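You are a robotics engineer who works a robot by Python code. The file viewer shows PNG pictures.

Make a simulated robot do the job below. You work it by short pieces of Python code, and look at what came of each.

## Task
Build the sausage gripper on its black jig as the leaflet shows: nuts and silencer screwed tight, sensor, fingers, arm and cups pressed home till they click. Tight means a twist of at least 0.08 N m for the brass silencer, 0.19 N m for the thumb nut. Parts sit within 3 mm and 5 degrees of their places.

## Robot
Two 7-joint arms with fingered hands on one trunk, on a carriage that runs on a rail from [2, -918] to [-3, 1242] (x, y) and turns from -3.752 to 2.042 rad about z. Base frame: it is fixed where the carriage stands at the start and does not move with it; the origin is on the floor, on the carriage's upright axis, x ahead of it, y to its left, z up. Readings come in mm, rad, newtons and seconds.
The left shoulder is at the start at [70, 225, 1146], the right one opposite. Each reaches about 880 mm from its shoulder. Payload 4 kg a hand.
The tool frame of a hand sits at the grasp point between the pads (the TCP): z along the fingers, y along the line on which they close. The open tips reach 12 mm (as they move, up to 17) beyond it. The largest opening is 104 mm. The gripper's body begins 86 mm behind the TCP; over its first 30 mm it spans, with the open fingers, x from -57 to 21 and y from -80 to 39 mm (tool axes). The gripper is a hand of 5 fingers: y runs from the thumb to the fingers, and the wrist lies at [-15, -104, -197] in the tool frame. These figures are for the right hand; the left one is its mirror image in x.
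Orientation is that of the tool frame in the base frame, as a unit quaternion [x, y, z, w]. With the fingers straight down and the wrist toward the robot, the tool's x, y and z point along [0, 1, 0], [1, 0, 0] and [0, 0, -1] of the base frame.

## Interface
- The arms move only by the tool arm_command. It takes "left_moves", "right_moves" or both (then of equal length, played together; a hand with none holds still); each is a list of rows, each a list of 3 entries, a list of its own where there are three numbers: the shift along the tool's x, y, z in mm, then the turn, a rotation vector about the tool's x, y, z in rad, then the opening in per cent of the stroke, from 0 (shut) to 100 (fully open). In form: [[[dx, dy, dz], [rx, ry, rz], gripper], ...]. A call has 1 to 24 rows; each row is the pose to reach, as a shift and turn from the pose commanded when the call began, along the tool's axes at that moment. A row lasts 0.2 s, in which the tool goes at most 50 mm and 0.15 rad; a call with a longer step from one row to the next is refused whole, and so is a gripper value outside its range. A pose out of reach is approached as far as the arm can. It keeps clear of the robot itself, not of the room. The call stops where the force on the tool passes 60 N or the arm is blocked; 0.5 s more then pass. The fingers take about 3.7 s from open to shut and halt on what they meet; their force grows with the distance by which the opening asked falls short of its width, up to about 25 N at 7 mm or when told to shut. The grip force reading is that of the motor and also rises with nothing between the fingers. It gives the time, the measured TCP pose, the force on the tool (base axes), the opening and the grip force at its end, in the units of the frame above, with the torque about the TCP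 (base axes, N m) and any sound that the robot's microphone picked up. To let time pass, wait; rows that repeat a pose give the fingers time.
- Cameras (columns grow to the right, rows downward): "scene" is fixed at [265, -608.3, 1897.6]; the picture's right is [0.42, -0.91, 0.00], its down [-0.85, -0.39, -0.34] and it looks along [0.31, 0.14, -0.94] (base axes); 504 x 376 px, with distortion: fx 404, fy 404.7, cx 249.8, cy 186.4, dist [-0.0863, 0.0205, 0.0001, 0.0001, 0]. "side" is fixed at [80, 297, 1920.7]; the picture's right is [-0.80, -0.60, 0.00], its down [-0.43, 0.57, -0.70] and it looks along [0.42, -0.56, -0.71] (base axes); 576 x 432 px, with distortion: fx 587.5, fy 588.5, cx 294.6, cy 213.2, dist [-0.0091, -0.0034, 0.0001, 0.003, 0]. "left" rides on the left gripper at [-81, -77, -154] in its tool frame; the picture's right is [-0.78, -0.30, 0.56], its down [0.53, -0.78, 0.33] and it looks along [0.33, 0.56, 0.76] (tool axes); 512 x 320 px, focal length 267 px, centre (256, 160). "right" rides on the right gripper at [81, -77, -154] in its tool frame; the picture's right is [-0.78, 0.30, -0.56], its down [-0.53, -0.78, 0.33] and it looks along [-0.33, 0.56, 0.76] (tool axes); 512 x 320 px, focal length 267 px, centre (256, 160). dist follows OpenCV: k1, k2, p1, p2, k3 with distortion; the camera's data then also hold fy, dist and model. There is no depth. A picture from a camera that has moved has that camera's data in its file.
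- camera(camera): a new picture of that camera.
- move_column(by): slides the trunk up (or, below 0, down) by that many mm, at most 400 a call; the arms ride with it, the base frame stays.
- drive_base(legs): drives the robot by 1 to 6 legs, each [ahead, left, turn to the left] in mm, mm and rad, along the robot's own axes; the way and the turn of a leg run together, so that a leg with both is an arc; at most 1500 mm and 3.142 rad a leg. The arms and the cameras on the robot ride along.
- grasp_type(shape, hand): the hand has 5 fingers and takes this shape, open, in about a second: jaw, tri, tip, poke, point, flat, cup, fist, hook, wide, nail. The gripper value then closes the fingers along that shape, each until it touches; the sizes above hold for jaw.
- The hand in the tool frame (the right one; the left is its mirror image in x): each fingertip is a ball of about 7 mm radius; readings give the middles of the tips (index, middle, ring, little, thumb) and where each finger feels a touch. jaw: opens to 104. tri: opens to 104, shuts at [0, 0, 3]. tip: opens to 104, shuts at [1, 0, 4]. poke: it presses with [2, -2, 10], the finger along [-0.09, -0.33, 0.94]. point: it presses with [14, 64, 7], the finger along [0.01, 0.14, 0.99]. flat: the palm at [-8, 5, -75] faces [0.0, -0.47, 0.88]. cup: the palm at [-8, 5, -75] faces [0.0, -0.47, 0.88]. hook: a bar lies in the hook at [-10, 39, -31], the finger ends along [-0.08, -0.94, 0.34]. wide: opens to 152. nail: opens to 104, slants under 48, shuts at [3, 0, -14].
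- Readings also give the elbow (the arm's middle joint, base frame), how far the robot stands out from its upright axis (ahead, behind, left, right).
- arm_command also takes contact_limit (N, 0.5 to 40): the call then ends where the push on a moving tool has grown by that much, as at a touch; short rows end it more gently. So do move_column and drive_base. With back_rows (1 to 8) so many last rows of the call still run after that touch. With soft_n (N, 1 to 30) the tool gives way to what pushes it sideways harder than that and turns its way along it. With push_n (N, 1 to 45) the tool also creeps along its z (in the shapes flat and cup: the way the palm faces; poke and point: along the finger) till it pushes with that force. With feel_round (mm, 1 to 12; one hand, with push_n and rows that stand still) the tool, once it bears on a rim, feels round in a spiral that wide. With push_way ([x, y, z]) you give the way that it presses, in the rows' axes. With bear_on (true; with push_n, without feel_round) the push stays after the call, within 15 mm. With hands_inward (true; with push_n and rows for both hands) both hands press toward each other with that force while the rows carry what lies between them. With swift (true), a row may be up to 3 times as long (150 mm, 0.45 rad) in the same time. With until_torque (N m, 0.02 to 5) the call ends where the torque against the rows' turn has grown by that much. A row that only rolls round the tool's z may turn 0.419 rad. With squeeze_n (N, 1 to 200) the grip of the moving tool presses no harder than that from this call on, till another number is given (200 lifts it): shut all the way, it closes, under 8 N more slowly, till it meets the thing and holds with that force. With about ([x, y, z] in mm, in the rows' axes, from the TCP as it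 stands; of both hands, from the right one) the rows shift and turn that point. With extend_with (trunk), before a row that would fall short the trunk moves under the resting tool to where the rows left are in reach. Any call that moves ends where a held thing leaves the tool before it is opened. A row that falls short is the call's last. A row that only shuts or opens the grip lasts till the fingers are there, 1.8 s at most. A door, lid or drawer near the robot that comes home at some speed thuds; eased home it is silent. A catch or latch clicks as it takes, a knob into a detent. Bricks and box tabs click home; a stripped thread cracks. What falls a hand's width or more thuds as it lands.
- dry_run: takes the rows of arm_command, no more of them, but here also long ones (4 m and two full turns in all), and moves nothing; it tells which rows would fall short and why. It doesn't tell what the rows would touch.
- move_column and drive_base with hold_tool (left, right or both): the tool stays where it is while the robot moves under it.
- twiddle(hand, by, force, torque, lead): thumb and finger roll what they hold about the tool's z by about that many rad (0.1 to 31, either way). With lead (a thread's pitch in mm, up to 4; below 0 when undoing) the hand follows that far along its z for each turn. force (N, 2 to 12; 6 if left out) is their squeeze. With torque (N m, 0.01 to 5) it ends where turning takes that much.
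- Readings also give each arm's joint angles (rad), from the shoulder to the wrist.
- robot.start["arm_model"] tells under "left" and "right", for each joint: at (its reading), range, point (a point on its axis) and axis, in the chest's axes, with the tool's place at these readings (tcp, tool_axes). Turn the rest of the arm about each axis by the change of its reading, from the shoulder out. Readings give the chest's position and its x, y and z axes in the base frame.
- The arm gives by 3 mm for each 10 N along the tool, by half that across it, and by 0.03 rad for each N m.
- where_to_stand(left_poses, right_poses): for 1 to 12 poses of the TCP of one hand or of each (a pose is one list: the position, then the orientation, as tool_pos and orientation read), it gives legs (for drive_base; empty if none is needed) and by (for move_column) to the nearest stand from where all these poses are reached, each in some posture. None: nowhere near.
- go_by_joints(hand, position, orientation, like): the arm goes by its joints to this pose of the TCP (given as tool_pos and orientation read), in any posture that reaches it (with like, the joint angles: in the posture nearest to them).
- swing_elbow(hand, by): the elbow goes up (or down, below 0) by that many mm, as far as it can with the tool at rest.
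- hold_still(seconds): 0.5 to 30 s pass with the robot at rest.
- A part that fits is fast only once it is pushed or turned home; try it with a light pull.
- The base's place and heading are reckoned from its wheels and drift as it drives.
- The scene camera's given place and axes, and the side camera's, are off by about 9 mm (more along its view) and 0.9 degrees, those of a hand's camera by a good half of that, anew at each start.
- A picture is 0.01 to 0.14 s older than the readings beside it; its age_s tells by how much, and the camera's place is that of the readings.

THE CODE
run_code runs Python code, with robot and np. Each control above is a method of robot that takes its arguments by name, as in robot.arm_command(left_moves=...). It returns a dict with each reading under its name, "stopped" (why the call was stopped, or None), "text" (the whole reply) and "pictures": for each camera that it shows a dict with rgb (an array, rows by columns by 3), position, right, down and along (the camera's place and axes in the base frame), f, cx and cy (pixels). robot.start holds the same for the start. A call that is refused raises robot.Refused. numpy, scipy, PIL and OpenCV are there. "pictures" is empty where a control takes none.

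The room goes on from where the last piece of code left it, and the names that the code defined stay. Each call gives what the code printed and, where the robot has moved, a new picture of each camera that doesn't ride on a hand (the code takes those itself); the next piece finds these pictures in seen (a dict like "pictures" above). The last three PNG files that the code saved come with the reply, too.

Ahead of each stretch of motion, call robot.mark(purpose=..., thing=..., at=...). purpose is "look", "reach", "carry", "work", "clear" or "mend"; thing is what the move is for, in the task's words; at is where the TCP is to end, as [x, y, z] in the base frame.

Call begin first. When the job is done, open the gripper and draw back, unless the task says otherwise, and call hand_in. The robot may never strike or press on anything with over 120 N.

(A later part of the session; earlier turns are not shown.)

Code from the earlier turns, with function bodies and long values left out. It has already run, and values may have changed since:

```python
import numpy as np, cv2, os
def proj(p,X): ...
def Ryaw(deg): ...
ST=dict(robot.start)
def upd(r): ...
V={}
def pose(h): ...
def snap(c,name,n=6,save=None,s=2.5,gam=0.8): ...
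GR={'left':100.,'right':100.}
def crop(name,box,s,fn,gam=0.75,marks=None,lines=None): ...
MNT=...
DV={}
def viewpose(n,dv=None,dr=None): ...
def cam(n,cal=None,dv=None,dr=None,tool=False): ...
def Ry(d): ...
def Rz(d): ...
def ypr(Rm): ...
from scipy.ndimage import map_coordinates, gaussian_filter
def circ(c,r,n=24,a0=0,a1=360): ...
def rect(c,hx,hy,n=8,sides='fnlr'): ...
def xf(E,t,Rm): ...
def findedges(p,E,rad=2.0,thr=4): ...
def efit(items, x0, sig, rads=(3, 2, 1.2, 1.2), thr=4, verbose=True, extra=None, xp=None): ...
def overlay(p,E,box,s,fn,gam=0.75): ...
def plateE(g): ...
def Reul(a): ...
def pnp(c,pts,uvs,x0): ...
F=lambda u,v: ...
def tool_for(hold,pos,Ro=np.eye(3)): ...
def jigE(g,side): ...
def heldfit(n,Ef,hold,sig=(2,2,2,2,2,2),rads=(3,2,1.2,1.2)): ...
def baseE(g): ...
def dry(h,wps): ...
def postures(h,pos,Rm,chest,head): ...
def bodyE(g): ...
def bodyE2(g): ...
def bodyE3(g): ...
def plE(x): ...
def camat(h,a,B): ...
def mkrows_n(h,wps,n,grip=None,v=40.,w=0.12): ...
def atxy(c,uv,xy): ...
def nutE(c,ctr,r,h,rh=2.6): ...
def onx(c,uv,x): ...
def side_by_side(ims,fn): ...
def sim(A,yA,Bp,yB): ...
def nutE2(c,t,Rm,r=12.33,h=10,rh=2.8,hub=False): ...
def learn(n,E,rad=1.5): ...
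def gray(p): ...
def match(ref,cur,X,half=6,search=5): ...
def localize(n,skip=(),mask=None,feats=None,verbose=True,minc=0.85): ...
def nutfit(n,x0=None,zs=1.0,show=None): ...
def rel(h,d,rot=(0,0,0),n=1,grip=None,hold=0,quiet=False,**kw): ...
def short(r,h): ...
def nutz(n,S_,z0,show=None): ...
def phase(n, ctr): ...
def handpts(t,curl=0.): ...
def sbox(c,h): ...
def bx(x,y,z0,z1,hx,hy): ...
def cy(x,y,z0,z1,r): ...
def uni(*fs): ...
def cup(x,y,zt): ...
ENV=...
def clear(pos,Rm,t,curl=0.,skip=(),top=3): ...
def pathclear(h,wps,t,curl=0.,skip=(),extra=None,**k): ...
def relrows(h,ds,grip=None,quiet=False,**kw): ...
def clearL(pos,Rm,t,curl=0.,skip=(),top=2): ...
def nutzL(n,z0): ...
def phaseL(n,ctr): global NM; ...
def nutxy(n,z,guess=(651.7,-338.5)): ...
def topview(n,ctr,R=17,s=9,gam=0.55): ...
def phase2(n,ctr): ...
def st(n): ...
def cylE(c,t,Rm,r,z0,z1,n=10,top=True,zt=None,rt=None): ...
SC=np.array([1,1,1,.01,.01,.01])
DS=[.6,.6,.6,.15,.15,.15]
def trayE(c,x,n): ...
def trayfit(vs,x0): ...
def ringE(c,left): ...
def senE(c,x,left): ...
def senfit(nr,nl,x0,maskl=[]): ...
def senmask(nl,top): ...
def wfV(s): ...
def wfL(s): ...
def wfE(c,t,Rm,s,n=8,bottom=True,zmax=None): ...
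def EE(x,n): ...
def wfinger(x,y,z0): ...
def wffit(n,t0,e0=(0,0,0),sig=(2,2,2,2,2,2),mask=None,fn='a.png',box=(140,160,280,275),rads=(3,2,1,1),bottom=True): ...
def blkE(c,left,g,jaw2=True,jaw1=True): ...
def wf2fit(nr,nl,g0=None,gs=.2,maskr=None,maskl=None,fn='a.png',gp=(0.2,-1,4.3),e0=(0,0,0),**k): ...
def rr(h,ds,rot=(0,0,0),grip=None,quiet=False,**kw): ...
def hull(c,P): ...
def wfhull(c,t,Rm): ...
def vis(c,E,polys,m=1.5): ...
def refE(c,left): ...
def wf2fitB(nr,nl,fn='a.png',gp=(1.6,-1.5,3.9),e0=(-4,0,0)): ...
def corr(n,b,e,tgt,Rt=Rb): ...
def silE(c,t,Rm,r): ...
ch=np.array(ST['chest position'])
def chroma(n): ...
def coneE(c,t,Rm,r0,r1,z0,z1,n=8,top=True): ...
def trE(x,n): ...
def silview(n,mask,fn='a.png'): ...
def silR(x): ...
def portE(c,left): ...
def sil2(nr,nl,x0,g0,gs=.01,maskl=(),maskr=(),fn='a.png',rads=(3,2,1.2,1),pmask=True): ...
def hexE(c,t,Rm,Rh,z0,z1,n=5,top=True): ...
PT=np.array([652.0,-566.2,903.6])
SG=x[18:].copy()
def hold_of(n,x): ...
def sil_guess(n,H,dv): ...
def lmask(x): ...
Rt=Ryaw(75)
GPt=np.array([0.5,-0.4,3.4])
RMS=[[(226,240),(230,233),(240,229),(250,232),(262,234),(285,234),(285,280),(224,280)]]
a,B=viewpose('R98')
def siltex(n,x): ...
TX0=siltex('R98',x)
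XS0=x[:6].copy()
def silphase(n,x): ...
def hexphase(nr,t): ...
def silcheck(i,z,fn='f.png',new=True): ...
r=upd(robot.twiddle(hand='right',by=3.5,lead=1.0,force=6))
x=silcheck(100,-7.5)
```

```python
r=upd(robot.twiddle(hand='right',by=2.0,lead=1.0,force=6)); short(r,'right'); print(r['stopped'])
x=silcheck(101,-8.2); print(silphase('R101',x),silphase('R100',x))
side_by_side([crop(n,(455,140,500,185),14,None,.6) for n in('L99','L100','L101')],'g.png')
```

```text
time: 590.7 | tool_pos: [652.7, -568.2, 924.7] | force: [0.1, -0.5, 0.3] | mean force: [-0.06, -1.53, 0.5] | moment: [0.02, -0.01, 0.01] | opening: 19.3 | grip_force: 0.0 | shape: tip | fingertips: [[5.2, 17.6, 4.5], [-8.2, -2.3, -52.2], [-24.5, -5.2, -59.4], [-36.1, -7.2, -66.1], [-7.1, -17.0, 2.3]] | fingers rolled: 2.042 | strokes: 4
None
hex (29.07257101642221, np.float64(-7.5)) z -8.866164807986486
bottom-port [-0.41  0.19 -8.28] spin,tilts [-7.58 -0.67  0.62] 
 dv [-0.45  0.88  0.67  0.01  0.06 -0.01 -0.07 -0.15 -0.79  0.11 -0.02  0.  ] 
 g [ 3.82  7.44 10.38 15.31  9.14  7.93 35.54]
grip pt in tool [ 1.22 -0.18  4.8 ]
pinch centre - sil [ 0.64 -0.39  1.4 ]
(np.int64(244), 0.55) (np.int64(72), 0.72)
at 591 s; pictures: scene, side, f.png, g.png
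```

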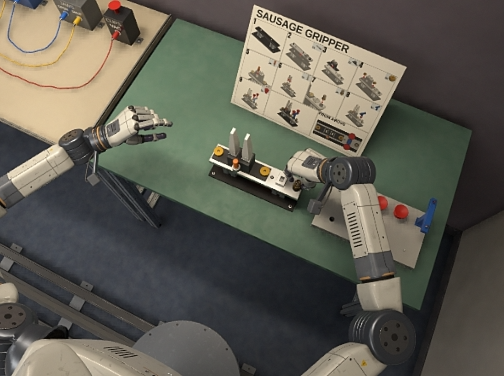

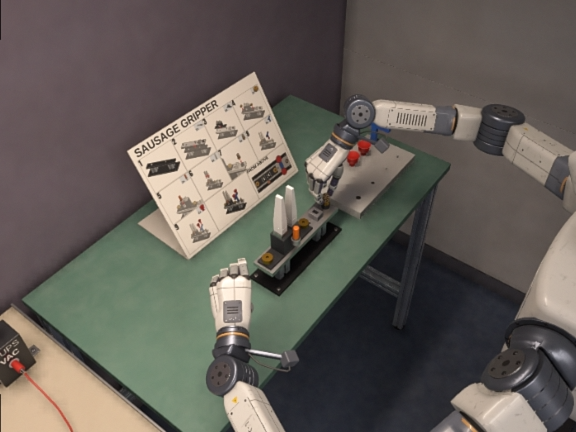

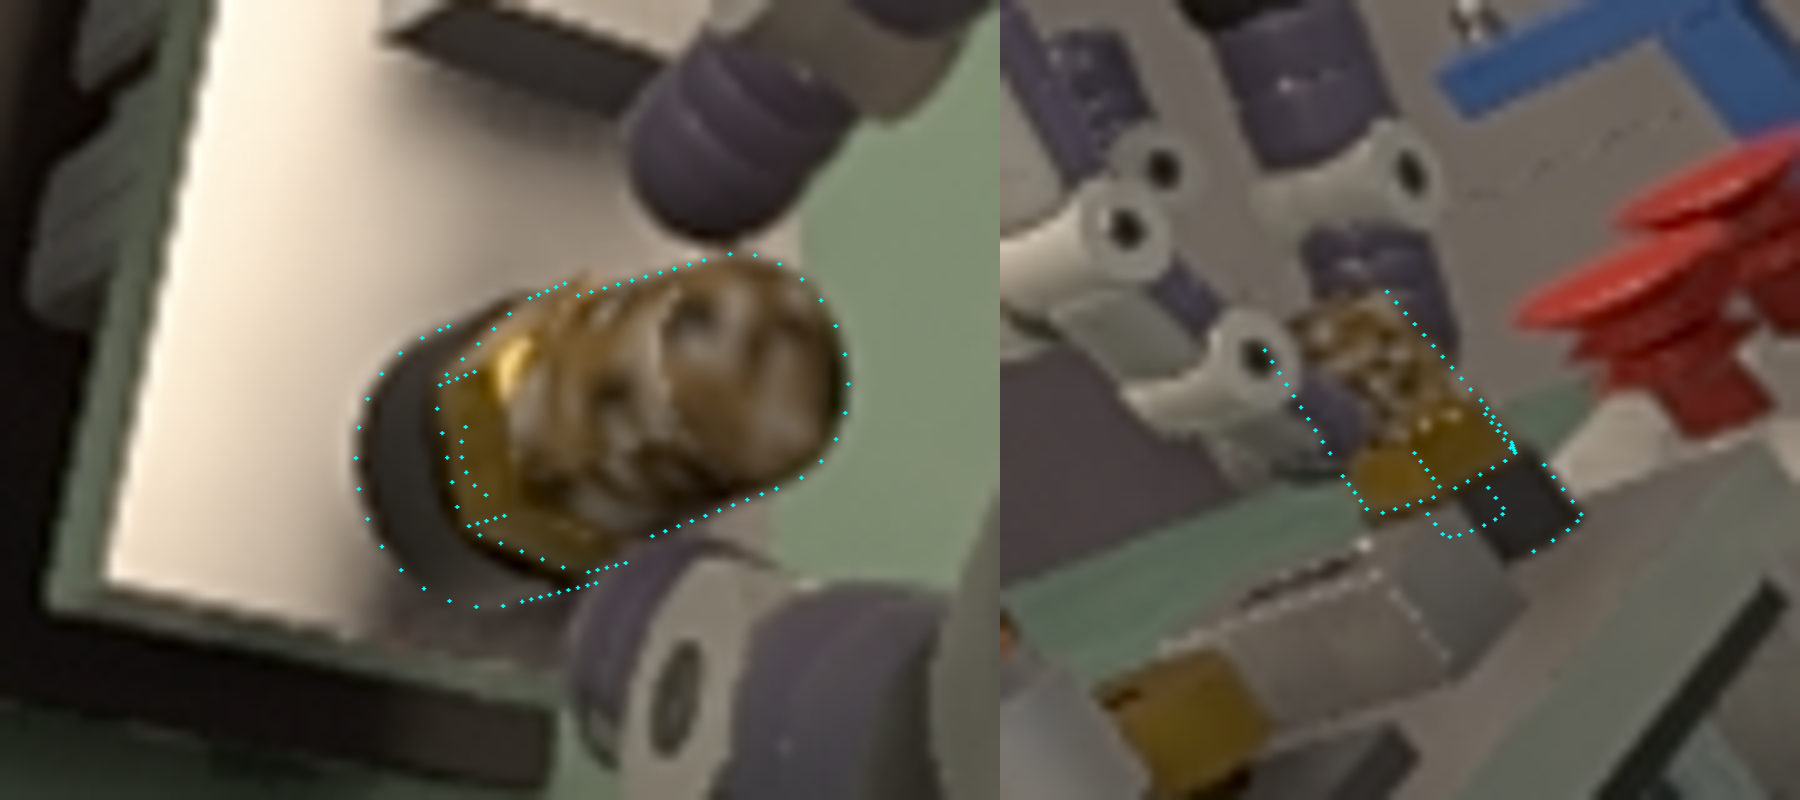

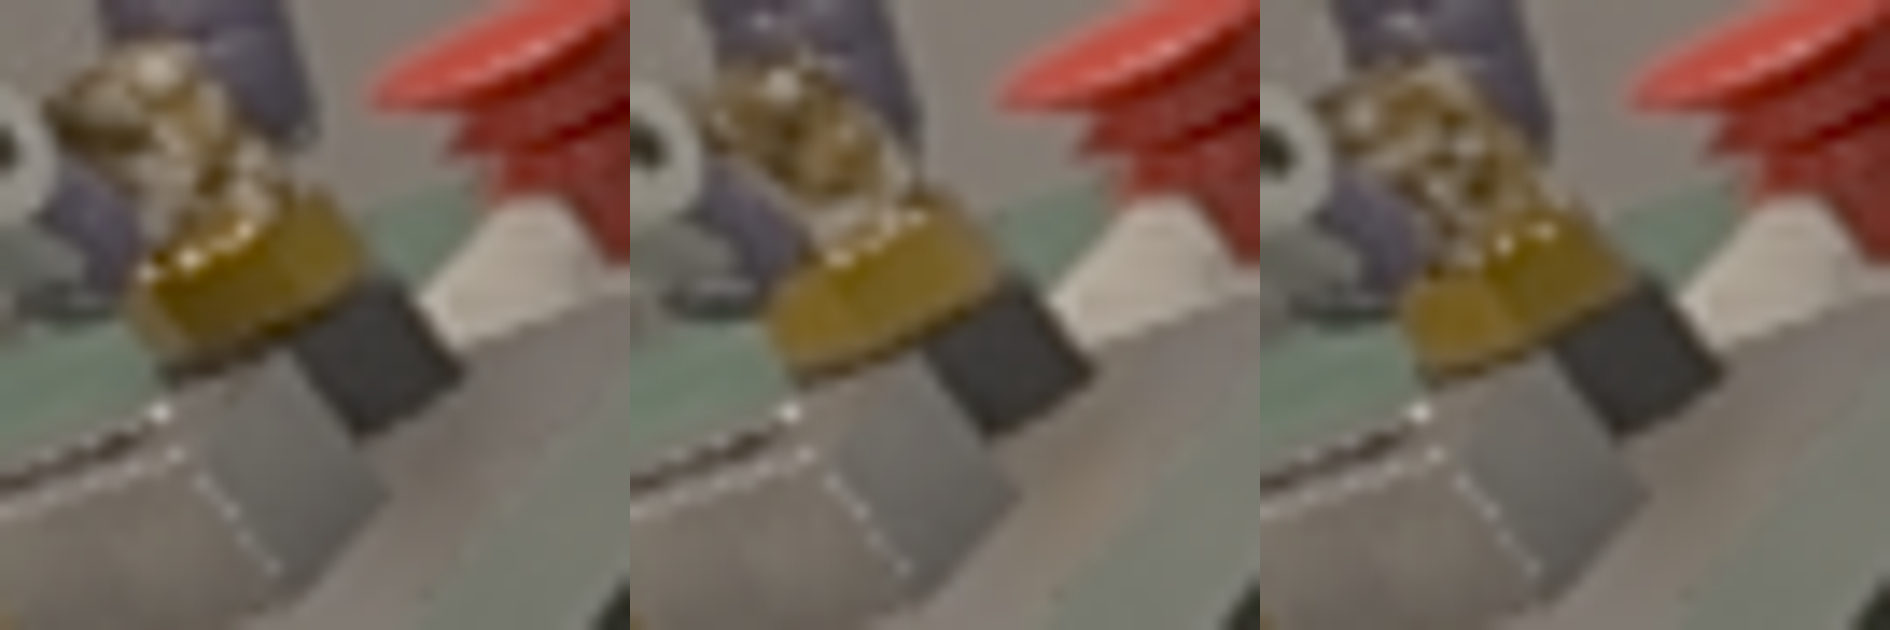

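```python
r=upd(robot.twiddle(hand='right',by=2.6,lead=1.0,force=6)); short(r,'right'); print(r['stopped'])
x=silcheck(102,-8.7); print(silphase('R102',x))
side_by_side([crop(n,(455,140,500,185),14,None,.6) for n in('L100','L101','L102')],'g.png')
```

```text
time: 602.0 | tool_pos: [652.7, -568.0, 925.4] | force: [-0.6, 0.5, -0.5] | mean force: [-0.12, -2.15, 0.31] | moment: [0.01, 0.04, 0.0] | opening: 22.3 | grip_force: 0.1 | shape: tip | fingertips: [[3.3, 17.0, 3.6], [-9.4, -1.9, -50.4], [-25.1, -6.9, -59.4], [-35.6, -6.7, -64.9], [-3.6, -17.6, 3.2]] | fingers rolled: 2.321 | strokes: 4 | stopped: it turns too hard, or the strokes slip, at about 0.07 N m
it turns too hard, or the strokes slip, at about 0.07 N m
hex (33.28332940004516, np.float64(-39.0)) z -8.760058156357267
bottom-port [-0.75  0.91 -9.42] spin,tilts [-45.82   1.53   1.1 ] 
 dv [-0.62  0.65  0.35  0.01  0.03 -0.01  0.14  0.15 -0.66  0.1  -0.02  0.05] 
 g [ 3.82  7.44 10.37 15.31  9.14  7.93 35.54]
grip pt in tool [0.6  1.13 5.98]
pinch centre - sil [-0.31 -1.49  2.59]
(np.int64(346), 0.8)
at 602 s; pictures: scene, side, f.png, g.png
```

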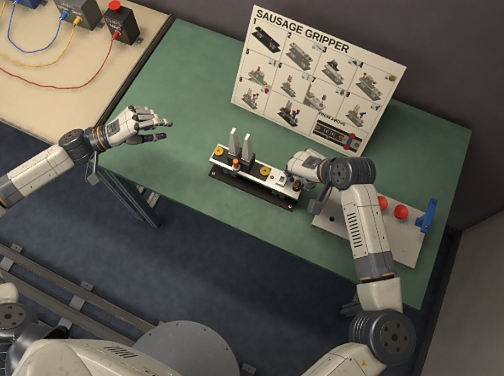

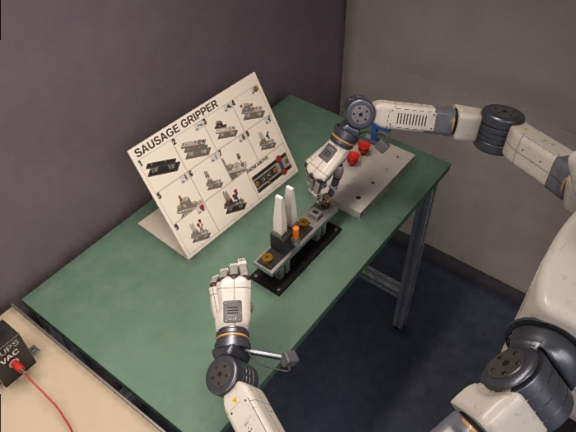

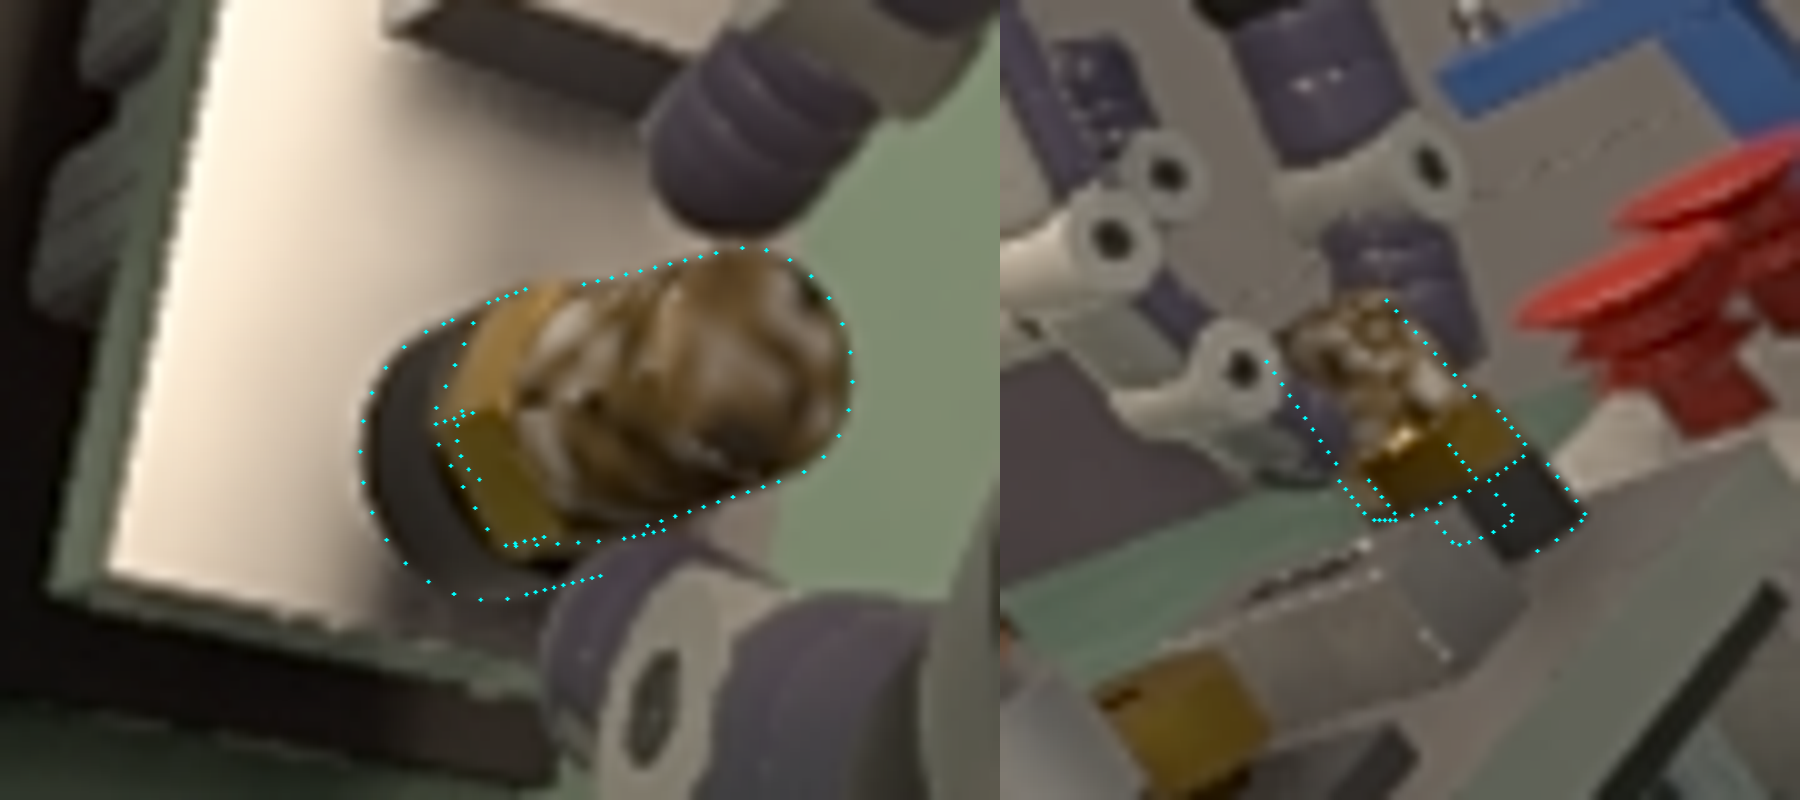

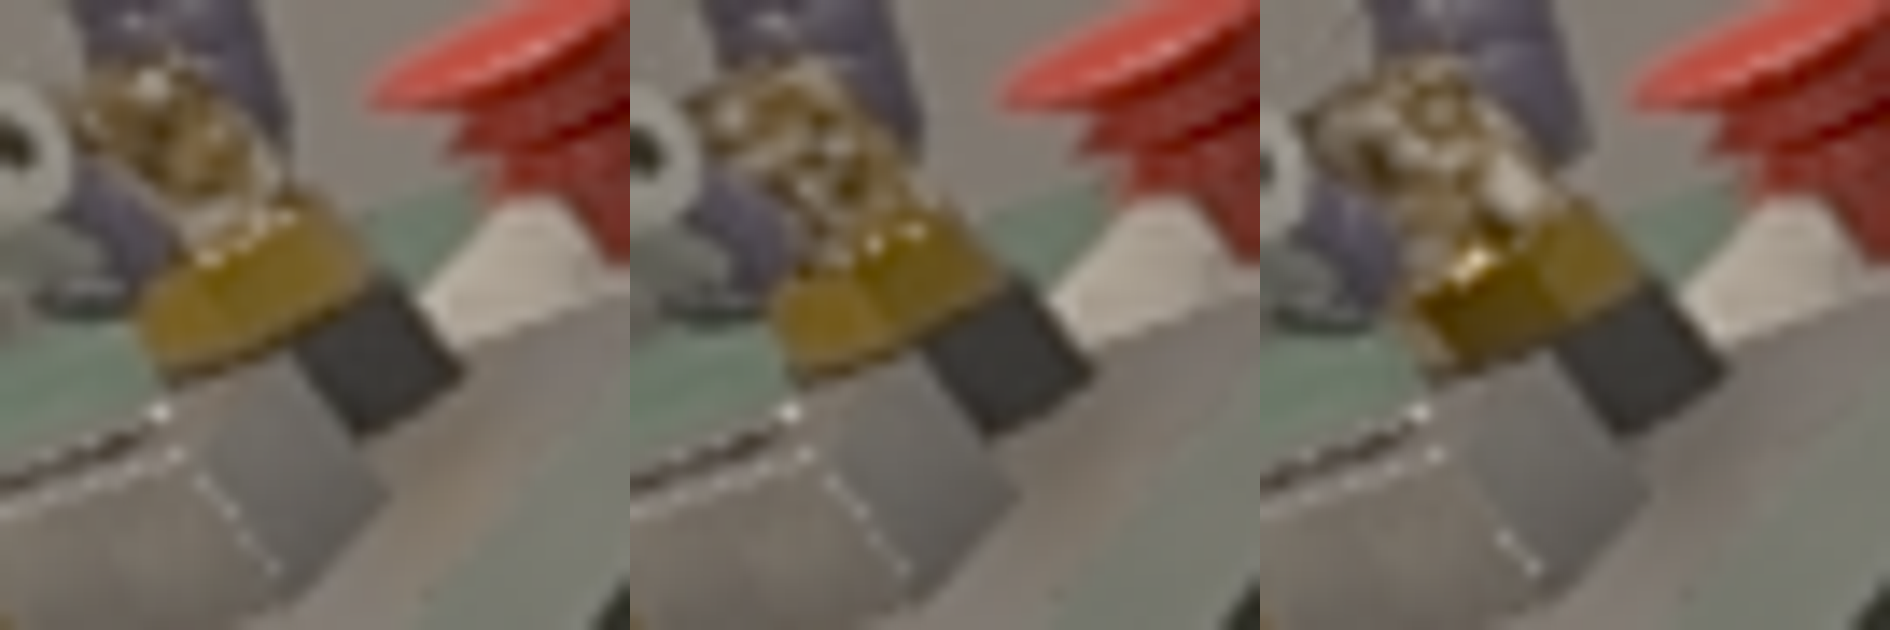

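```python
print(robot.camera(camera='right')['text'][:600])
r=relrows('right',[[-0.3,0,-1.0]]*6,grip=0,squeeze_n=14)
x=silcheck(103,-8.7); print(silphase('R103',x))
```

```text
taken
time: 603.7 | tool_pos: [651.9, -568.4, 922.9] | force: [0.9, -3.1, 0.0] | mean force: [0.13, -1.89, 0.46] | moment: [-0.01, 0.01, -0.02] | opening: 12.9 | grip_force: 14.2 | shape: tip | fingertips: [[1.6, 13.3, 3.6], [-7.6, -2.1, -55.0], [-24.9, -5.8, -63.3], [-36.1, -7.0, -69.3], [-0.4, -13.2, 3.2]] | touch: [[0.3, 9.1, 4.1], -, -, -, [0.2, -7.7, 3.2]]
hex (25.92515768318752, np.float64(-46.5)) z -8.750927668243486
bottom-port [-0.6   0.49 -9.41] spin,tilts [-46.33   1.06   0.16] 
 dv [-0.25  0.2   0.41  0.    0.02 -0.01  0.56  0.35 -0.64  0.11 -0.04  0.15] 
 g [ 3.82  7.44 10.37 15.31  9.13  7.93 35.54]
grip pt in tool [1.32 1.85 4.35]
pinch centre - sil [ 0.21 -2.38  0.96]
(np.int64(346), 0.89)
at 604 s; pictures: scene, side, f.png
```

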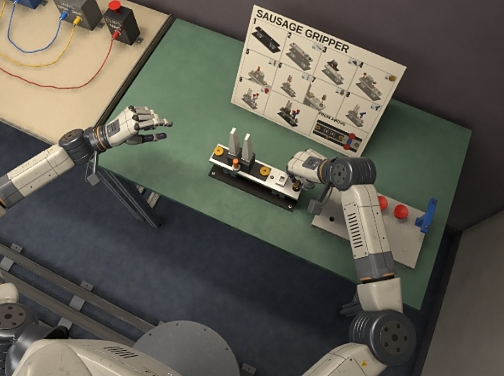

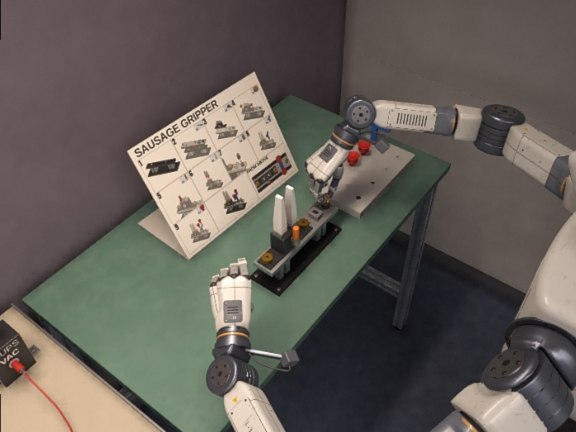

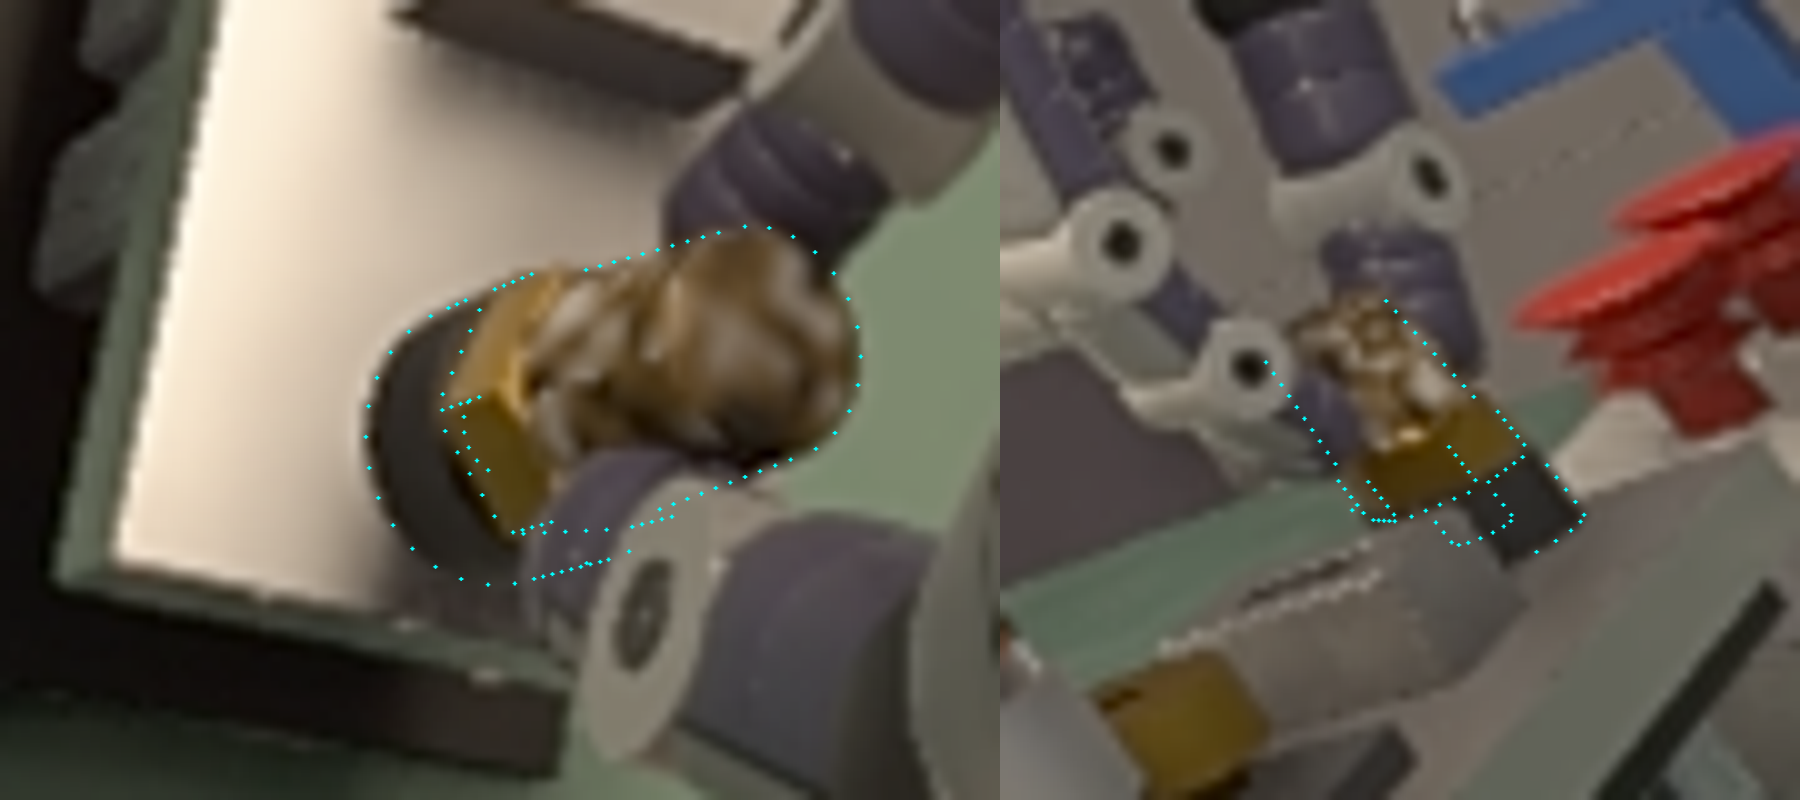

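```python
r=rel('right',[0,0,0],rot=(0,0,-14),n=5,about=[0.5,0.6,3.5],until_torque=0.16); print(r['stopped'])
snap('right','R104'); snap('left','L104'); x=silcheck(104,-8.7,new=False); print(silphase('R104',x))
```

```text
time: 605.1 | tool_pos: [650.4, -567.4, 923.5] | force: [-0.5, -2.2, 2.7] | moment: [-0.02, -0.02, 0.02] | opening: 12.6 | grip_force: 14.1 | shape: tip | fingertips: [[0.6, 12.7, 3.1], [-7.9, -1.9, -59.1], [-24.7, -4.9, -66.1], [-37.0, -5.5, -70.1], [-3.2, -12.5, 3.1]] | touch: [[0.5, 9.8, 5.3], -, -, -, [-2.7, -7.8, 3.7]]
None
hex (26.841330457705897, np.float64(-46.5)) z -8.60803722905193
bottom-port [-0.41 -0.25 -8.69] spin,tilts [-48.5   -0.34  -0.93] 
 dv [ 0.16  0.56  0.14  0.01  0.01 -0.01  0.83  0.52 -0.49  0.09 -0.06  0.21] 
 g [ 3.82  7.44 10.37 15.31  9.14  7.93 35.54]
grip pt in tool [0.51 0.66 2.69]
pinch centre - sil [-0.5  -0.94 -0.71]
(np.int64(344), 0.95)
at 605 s; pictures: scene, side, f.png
```

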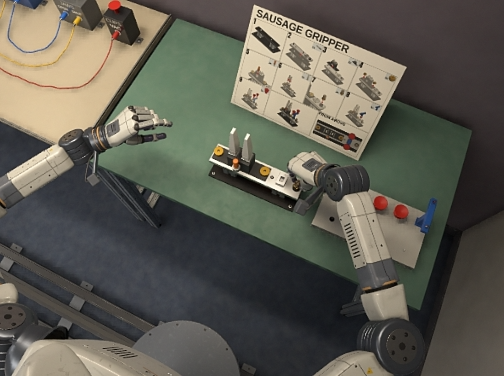

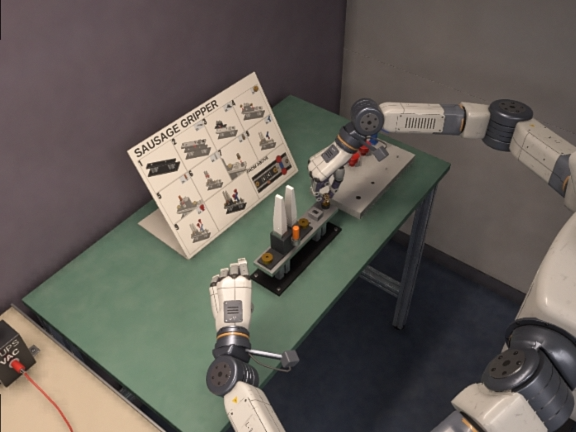

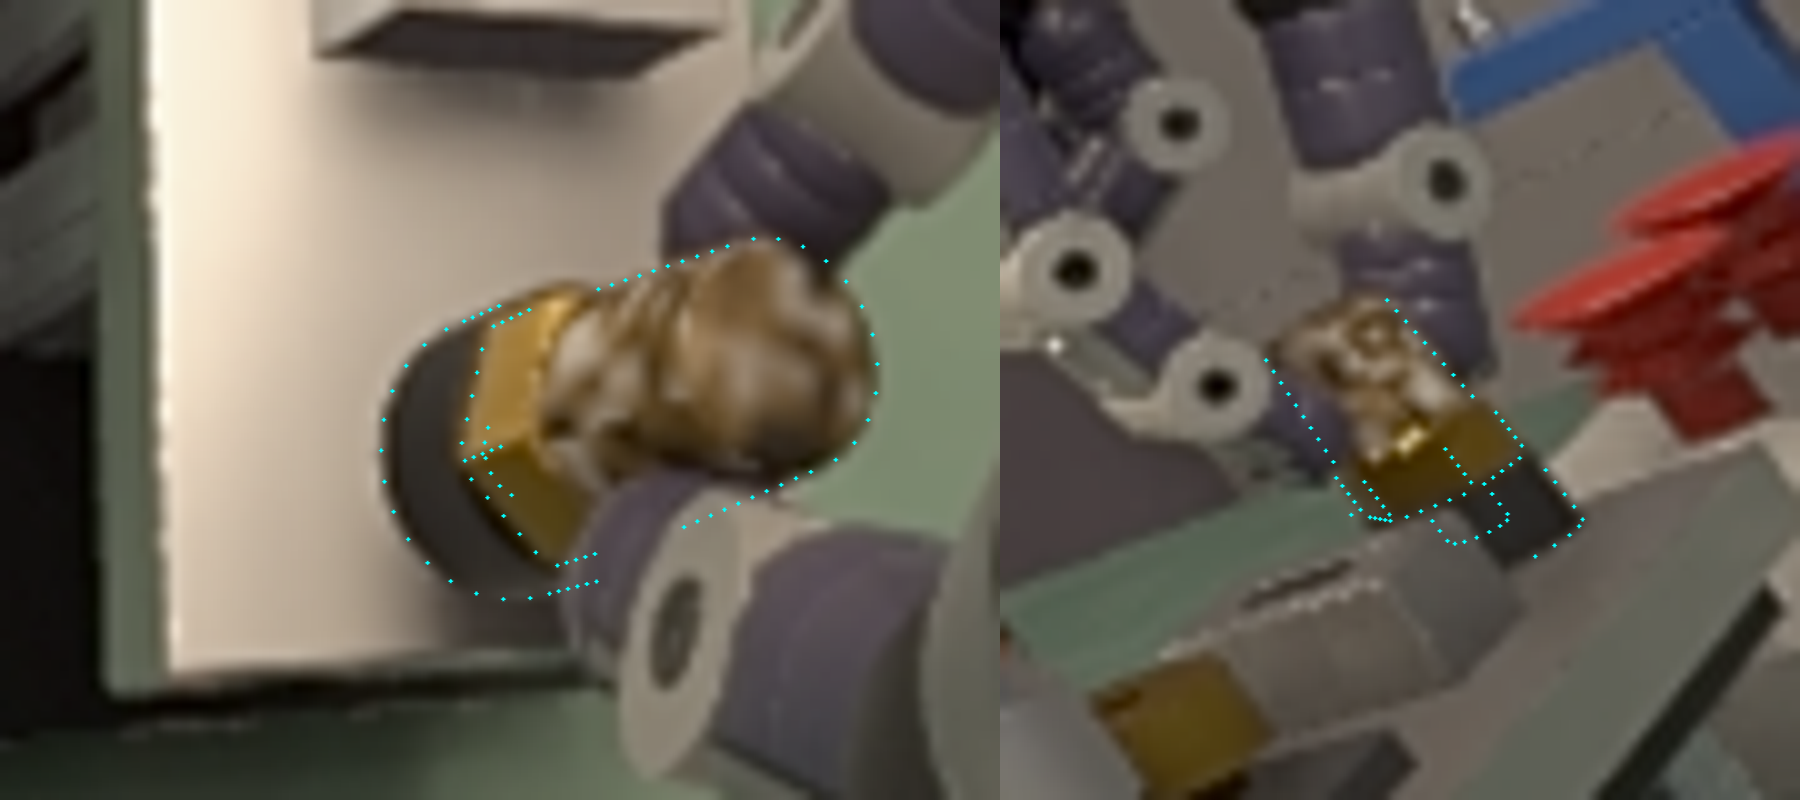

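```python
r=upd(robot.twiddle(hand='right',by=1.5,lead=0.5,force=12)); short(r,'right'); print(r['stopped']); GR['right']=22
x=silcheck(105,-8.7); print(silphase('R105',x))
```

```text
time: 614.0 | tool_pos: [651.1, -567.6, 922.2] | force: [-0.5, -0.6, 1.1] | moment: [-0.03, 0.02, 0.04] | opening: 19.3 | grip_force: 0.1 | shape: tip | fingertips: [[7.8, 14.3, 3.1], [-8.3, -2.8, -52.7], [-25.1, -5.6, -59.5], [-36.9, -6.6, -64.7], [-9.4, -13.9, 2.7]] | fingers rolled: 1.553 | strokes: 4
None
hex (29.274072909311407, np.float64(-55.5)) z -8.811383549843214
bottom-port [-0.36 -0.32 -8.45] spin,tilts [-57.23  -1.18  -0.93] 
 dv [-0.02  1.1  -0.19  0.02 -0.01 -0.03  0.22  0.37 -0.81  0.15  0.01  0.1 ] 
 g [ 3.82  7.44 10.37 15.31  9.14  7.93 35.54]
grip pt in tool [ 1.31 -0.1   1.63]
pinch centre - sil [ 0.56 -0.66 -1.77]
(np.int64(352), 0.94)
at 614 s; pictures: scene, side, f.png
```

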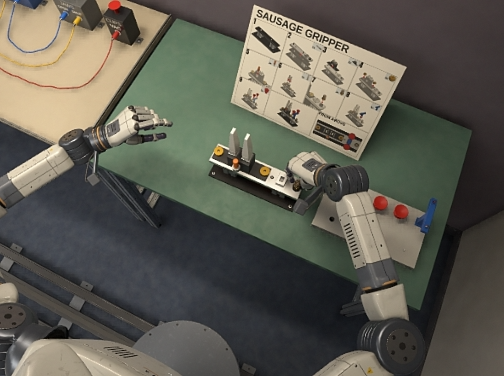

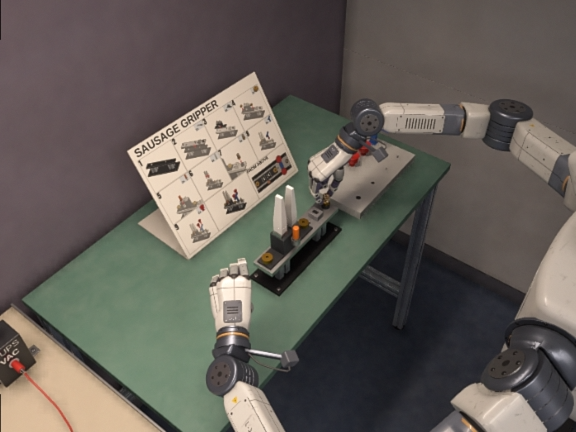

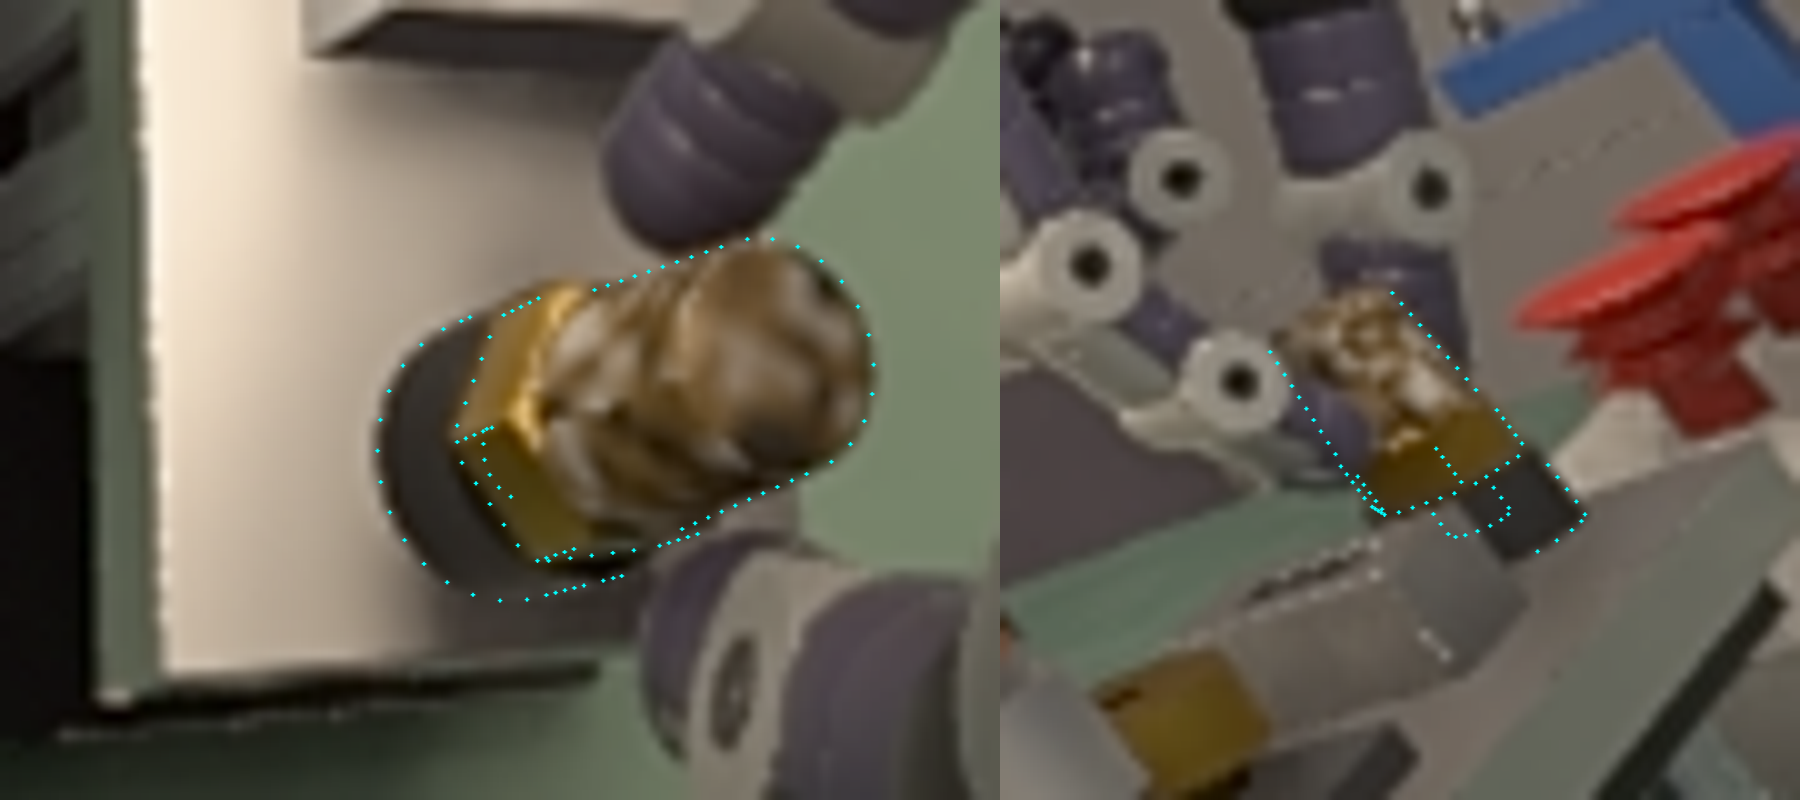

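```python
print(ST["right joints allow a turn about the tool's z of"], ST['right_joint angles'])
a,B=viewpose('R105'); print(a,ypr(B))
for yw in(0,30,61,90,121): print(yw,postures('right',a,Ryaw(yw),ch,0),clear(a,Ryaw(yw),18,skip=('sil',)))
```

```text
[3.142, -1.222] [1.408, 0.628, -1.374, 1.335, 1.676, -1.044, -0.435]
[ 652.31 -566.65  922.27] [60.92  0.21  0.01]
0 487 [(7.8, 'port', 'thumb'), (19.5, 'plate', 'thumb'), (23.8, 'sock', 'thumb')]
30 502 [(8.0, 'port', 'thumb'), (16.5, 'sock', 'index'), (19.5, 'plate', 'thumb')]
61 545 [(8.3, 'port', 'thumb'), (10.9, 'sock', 'index'), (19.5, 'plate', 'thumb')]
90 597 [(8.7, 'port', 'thumb'), (9.4, 'sock', 'index'), (19.8, 'plate', 'thumb')]
121 649 [(8.4, 'port', 'index'), (11.4, 'sock', 'index'), (19.5, 'plate', 'thumb')]
at 614 s; pictures: none, as the robot has not moved
```

```python
r=upd(robot.twiddle(hand='right',by=1.5,torque=0.12,force=12)); short(r,'right'); print(r['stopped']); print(ypr(pose('right')[1]))
x=silcheck(106,-8.7); print(silphase('R106',x))
```

```text
time: 632.0 | tool_pos: [650.7, -566.8, 921.3] | force: [0.1, -0.7, -0.2] | moment: [-0.02, 0.01, 0.0] | opening: 34.0 | grip_force: 0.1 | shape: tip | fingertips: [[0.2, 23.6, 3.7], [-8.1, -4.1, -47.3], [-25.4, -6.7, -54.9], [-37.1, -8.1, -62.5], [0.0, -24.6, 4.3]] | fingers rolled: 0.89 | strokes: 2 | stopped: the twist at the wrist rose to the torque asked for
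the twist at the wrist rose to the torque asked for
[61.04  0.14  0.08]
hex (26.8434181587857, np.float64(-60.0)) z -8.674144091046866
bottom-port [-0.96 -0.71 -9.22] spin,tilts [-61.52   1.78  -1.65] 
 dv [-0.32  0.32  0.47  0.02 -0.02  0.02  0.37  0.32 -0.86  0.14  0.02  0.08] 
 g [ 3.82  7.44 10.37 15.31  9.13  7.93 35.54]
grip pt in tool [-0.84  0.76  2.43]
pinch centre - sil [-1.74 -0.36 -0.97]
(np.int64(354), 0.82)
at 632 s; pictures: scene, side, f.png
```

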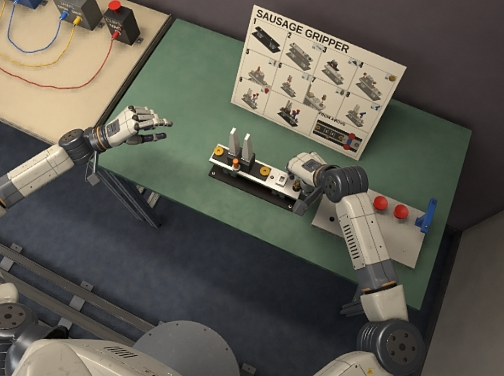

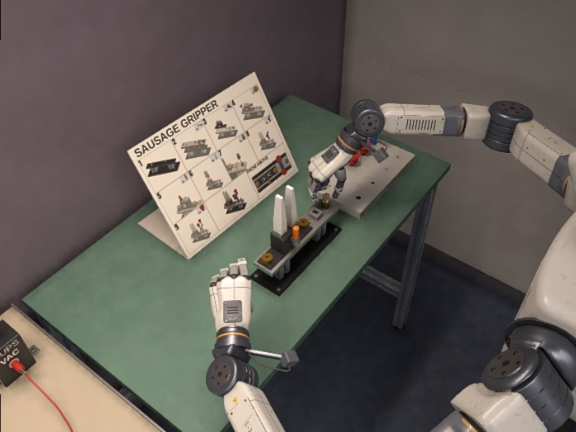

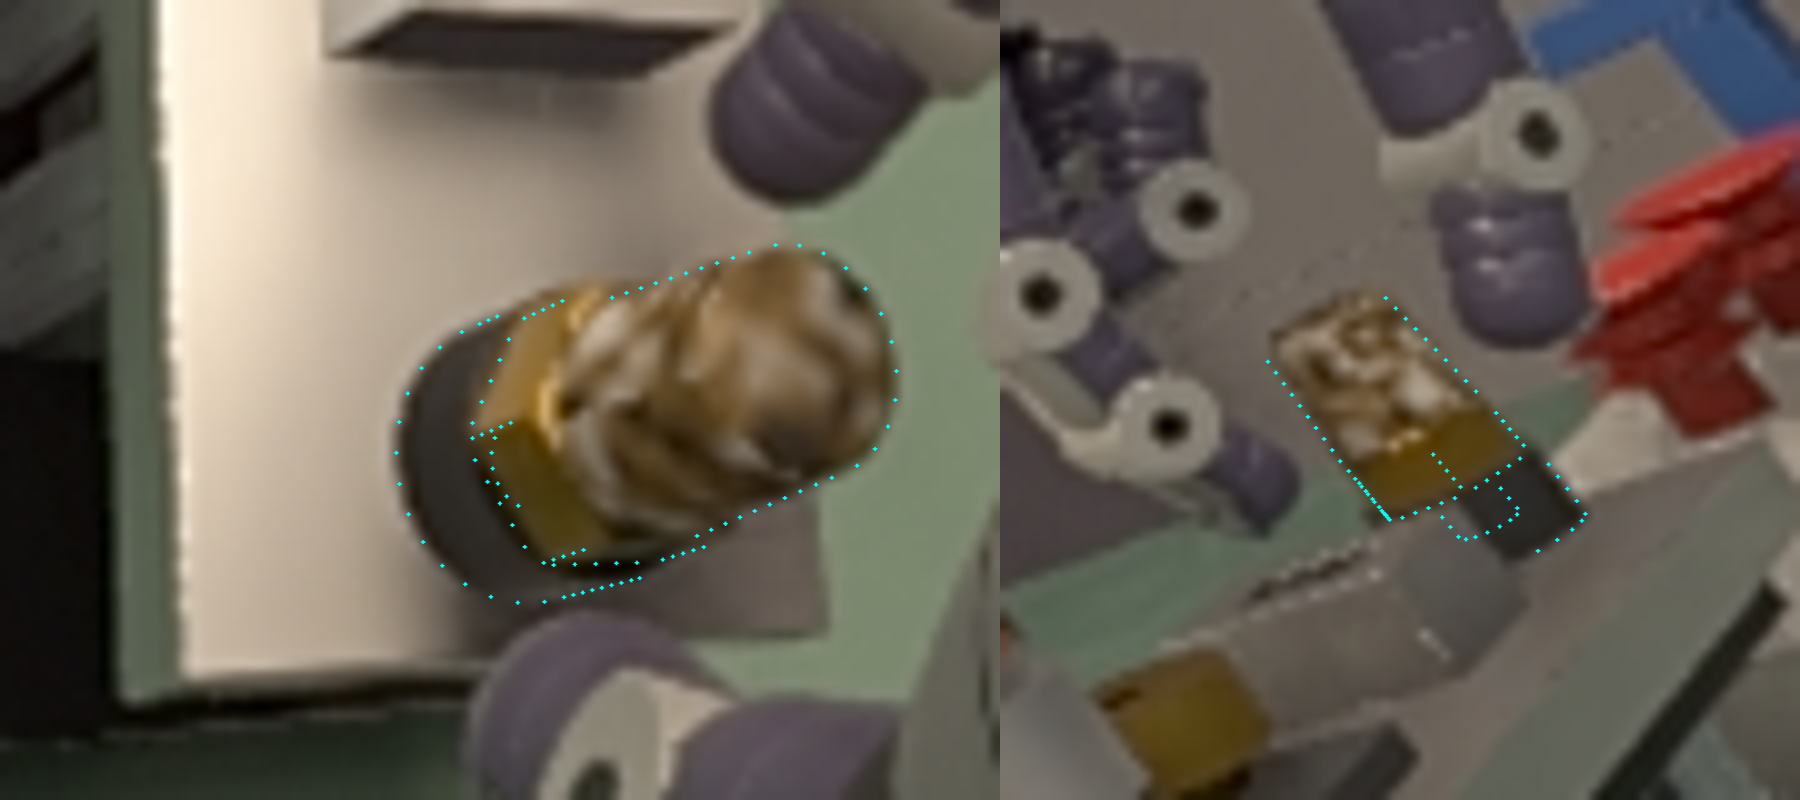

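```python
GR['right']=32; ENV['sil']=uni(cy(PT[0]-.5,PT[1],902,910.5,10.4),cy(PT[0]-.5,PT[1],903,931,8.6))
AR=np.array([717,-905.2,885.])
for n in V:
    if n[0] in 'RL' and V[n].get('cam') in MNT and not n.endswith('c'):
        c=cam(n); d=AR-c['position']; u=proj(c,AR)[0]
        if d@c['along']>0 and 5<u[0]<507 and 5<u[1]<315 and np.linalg.norm(d)<480: print(n,c['position'].round(),round(np.linalg.norm(d)),u.round())
side_by_side([crop(n,(0,0,512,320),2,None) for n in('R2','R29')],'a.png')
side_by_side([crop(n,(0,0,512,320),2,None) for n in('R30','R23')],'b.png')
side_by_side([crop('L94',(462,90,512,170),12,None),crop('R80',(260,240,400,320),12,None)],'c.png')
```

```text
R2 [ 574. -680. 1121.] 356 [310. 179.]
R3 [ 644. -721. 1038.] 250 [296. 118.]
R4 [ 646. -718. 1014.] 238 [317. 106.]
R5 [ 646. -718. 1014.] 238 [317. 106.]
R6 [ 637. -718. 1064.] 271 [277. 123.]
R29 [ 607. -807. 1092.] 254 [169. 310.]
R34 [ 628. -819. 1072.] 224 [156. 314.]
R71 [ 639. -568. 1101.] 408 [324. 302.]
R72 [ 637. -567. 1073.] 395 [343. 306.]
R73 [ 637. -566. 1072.] 395 [344. 306.]
R80 [ 639. -624. 1096.] 361 [303. 290.]
R81 [ 634. -622. 1072.] 349 [319. 290.]
R82 [ 637. -622. 1072.] 349 [319. 293.]
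at 632 s; pictures: none, as the robot has not moved
```

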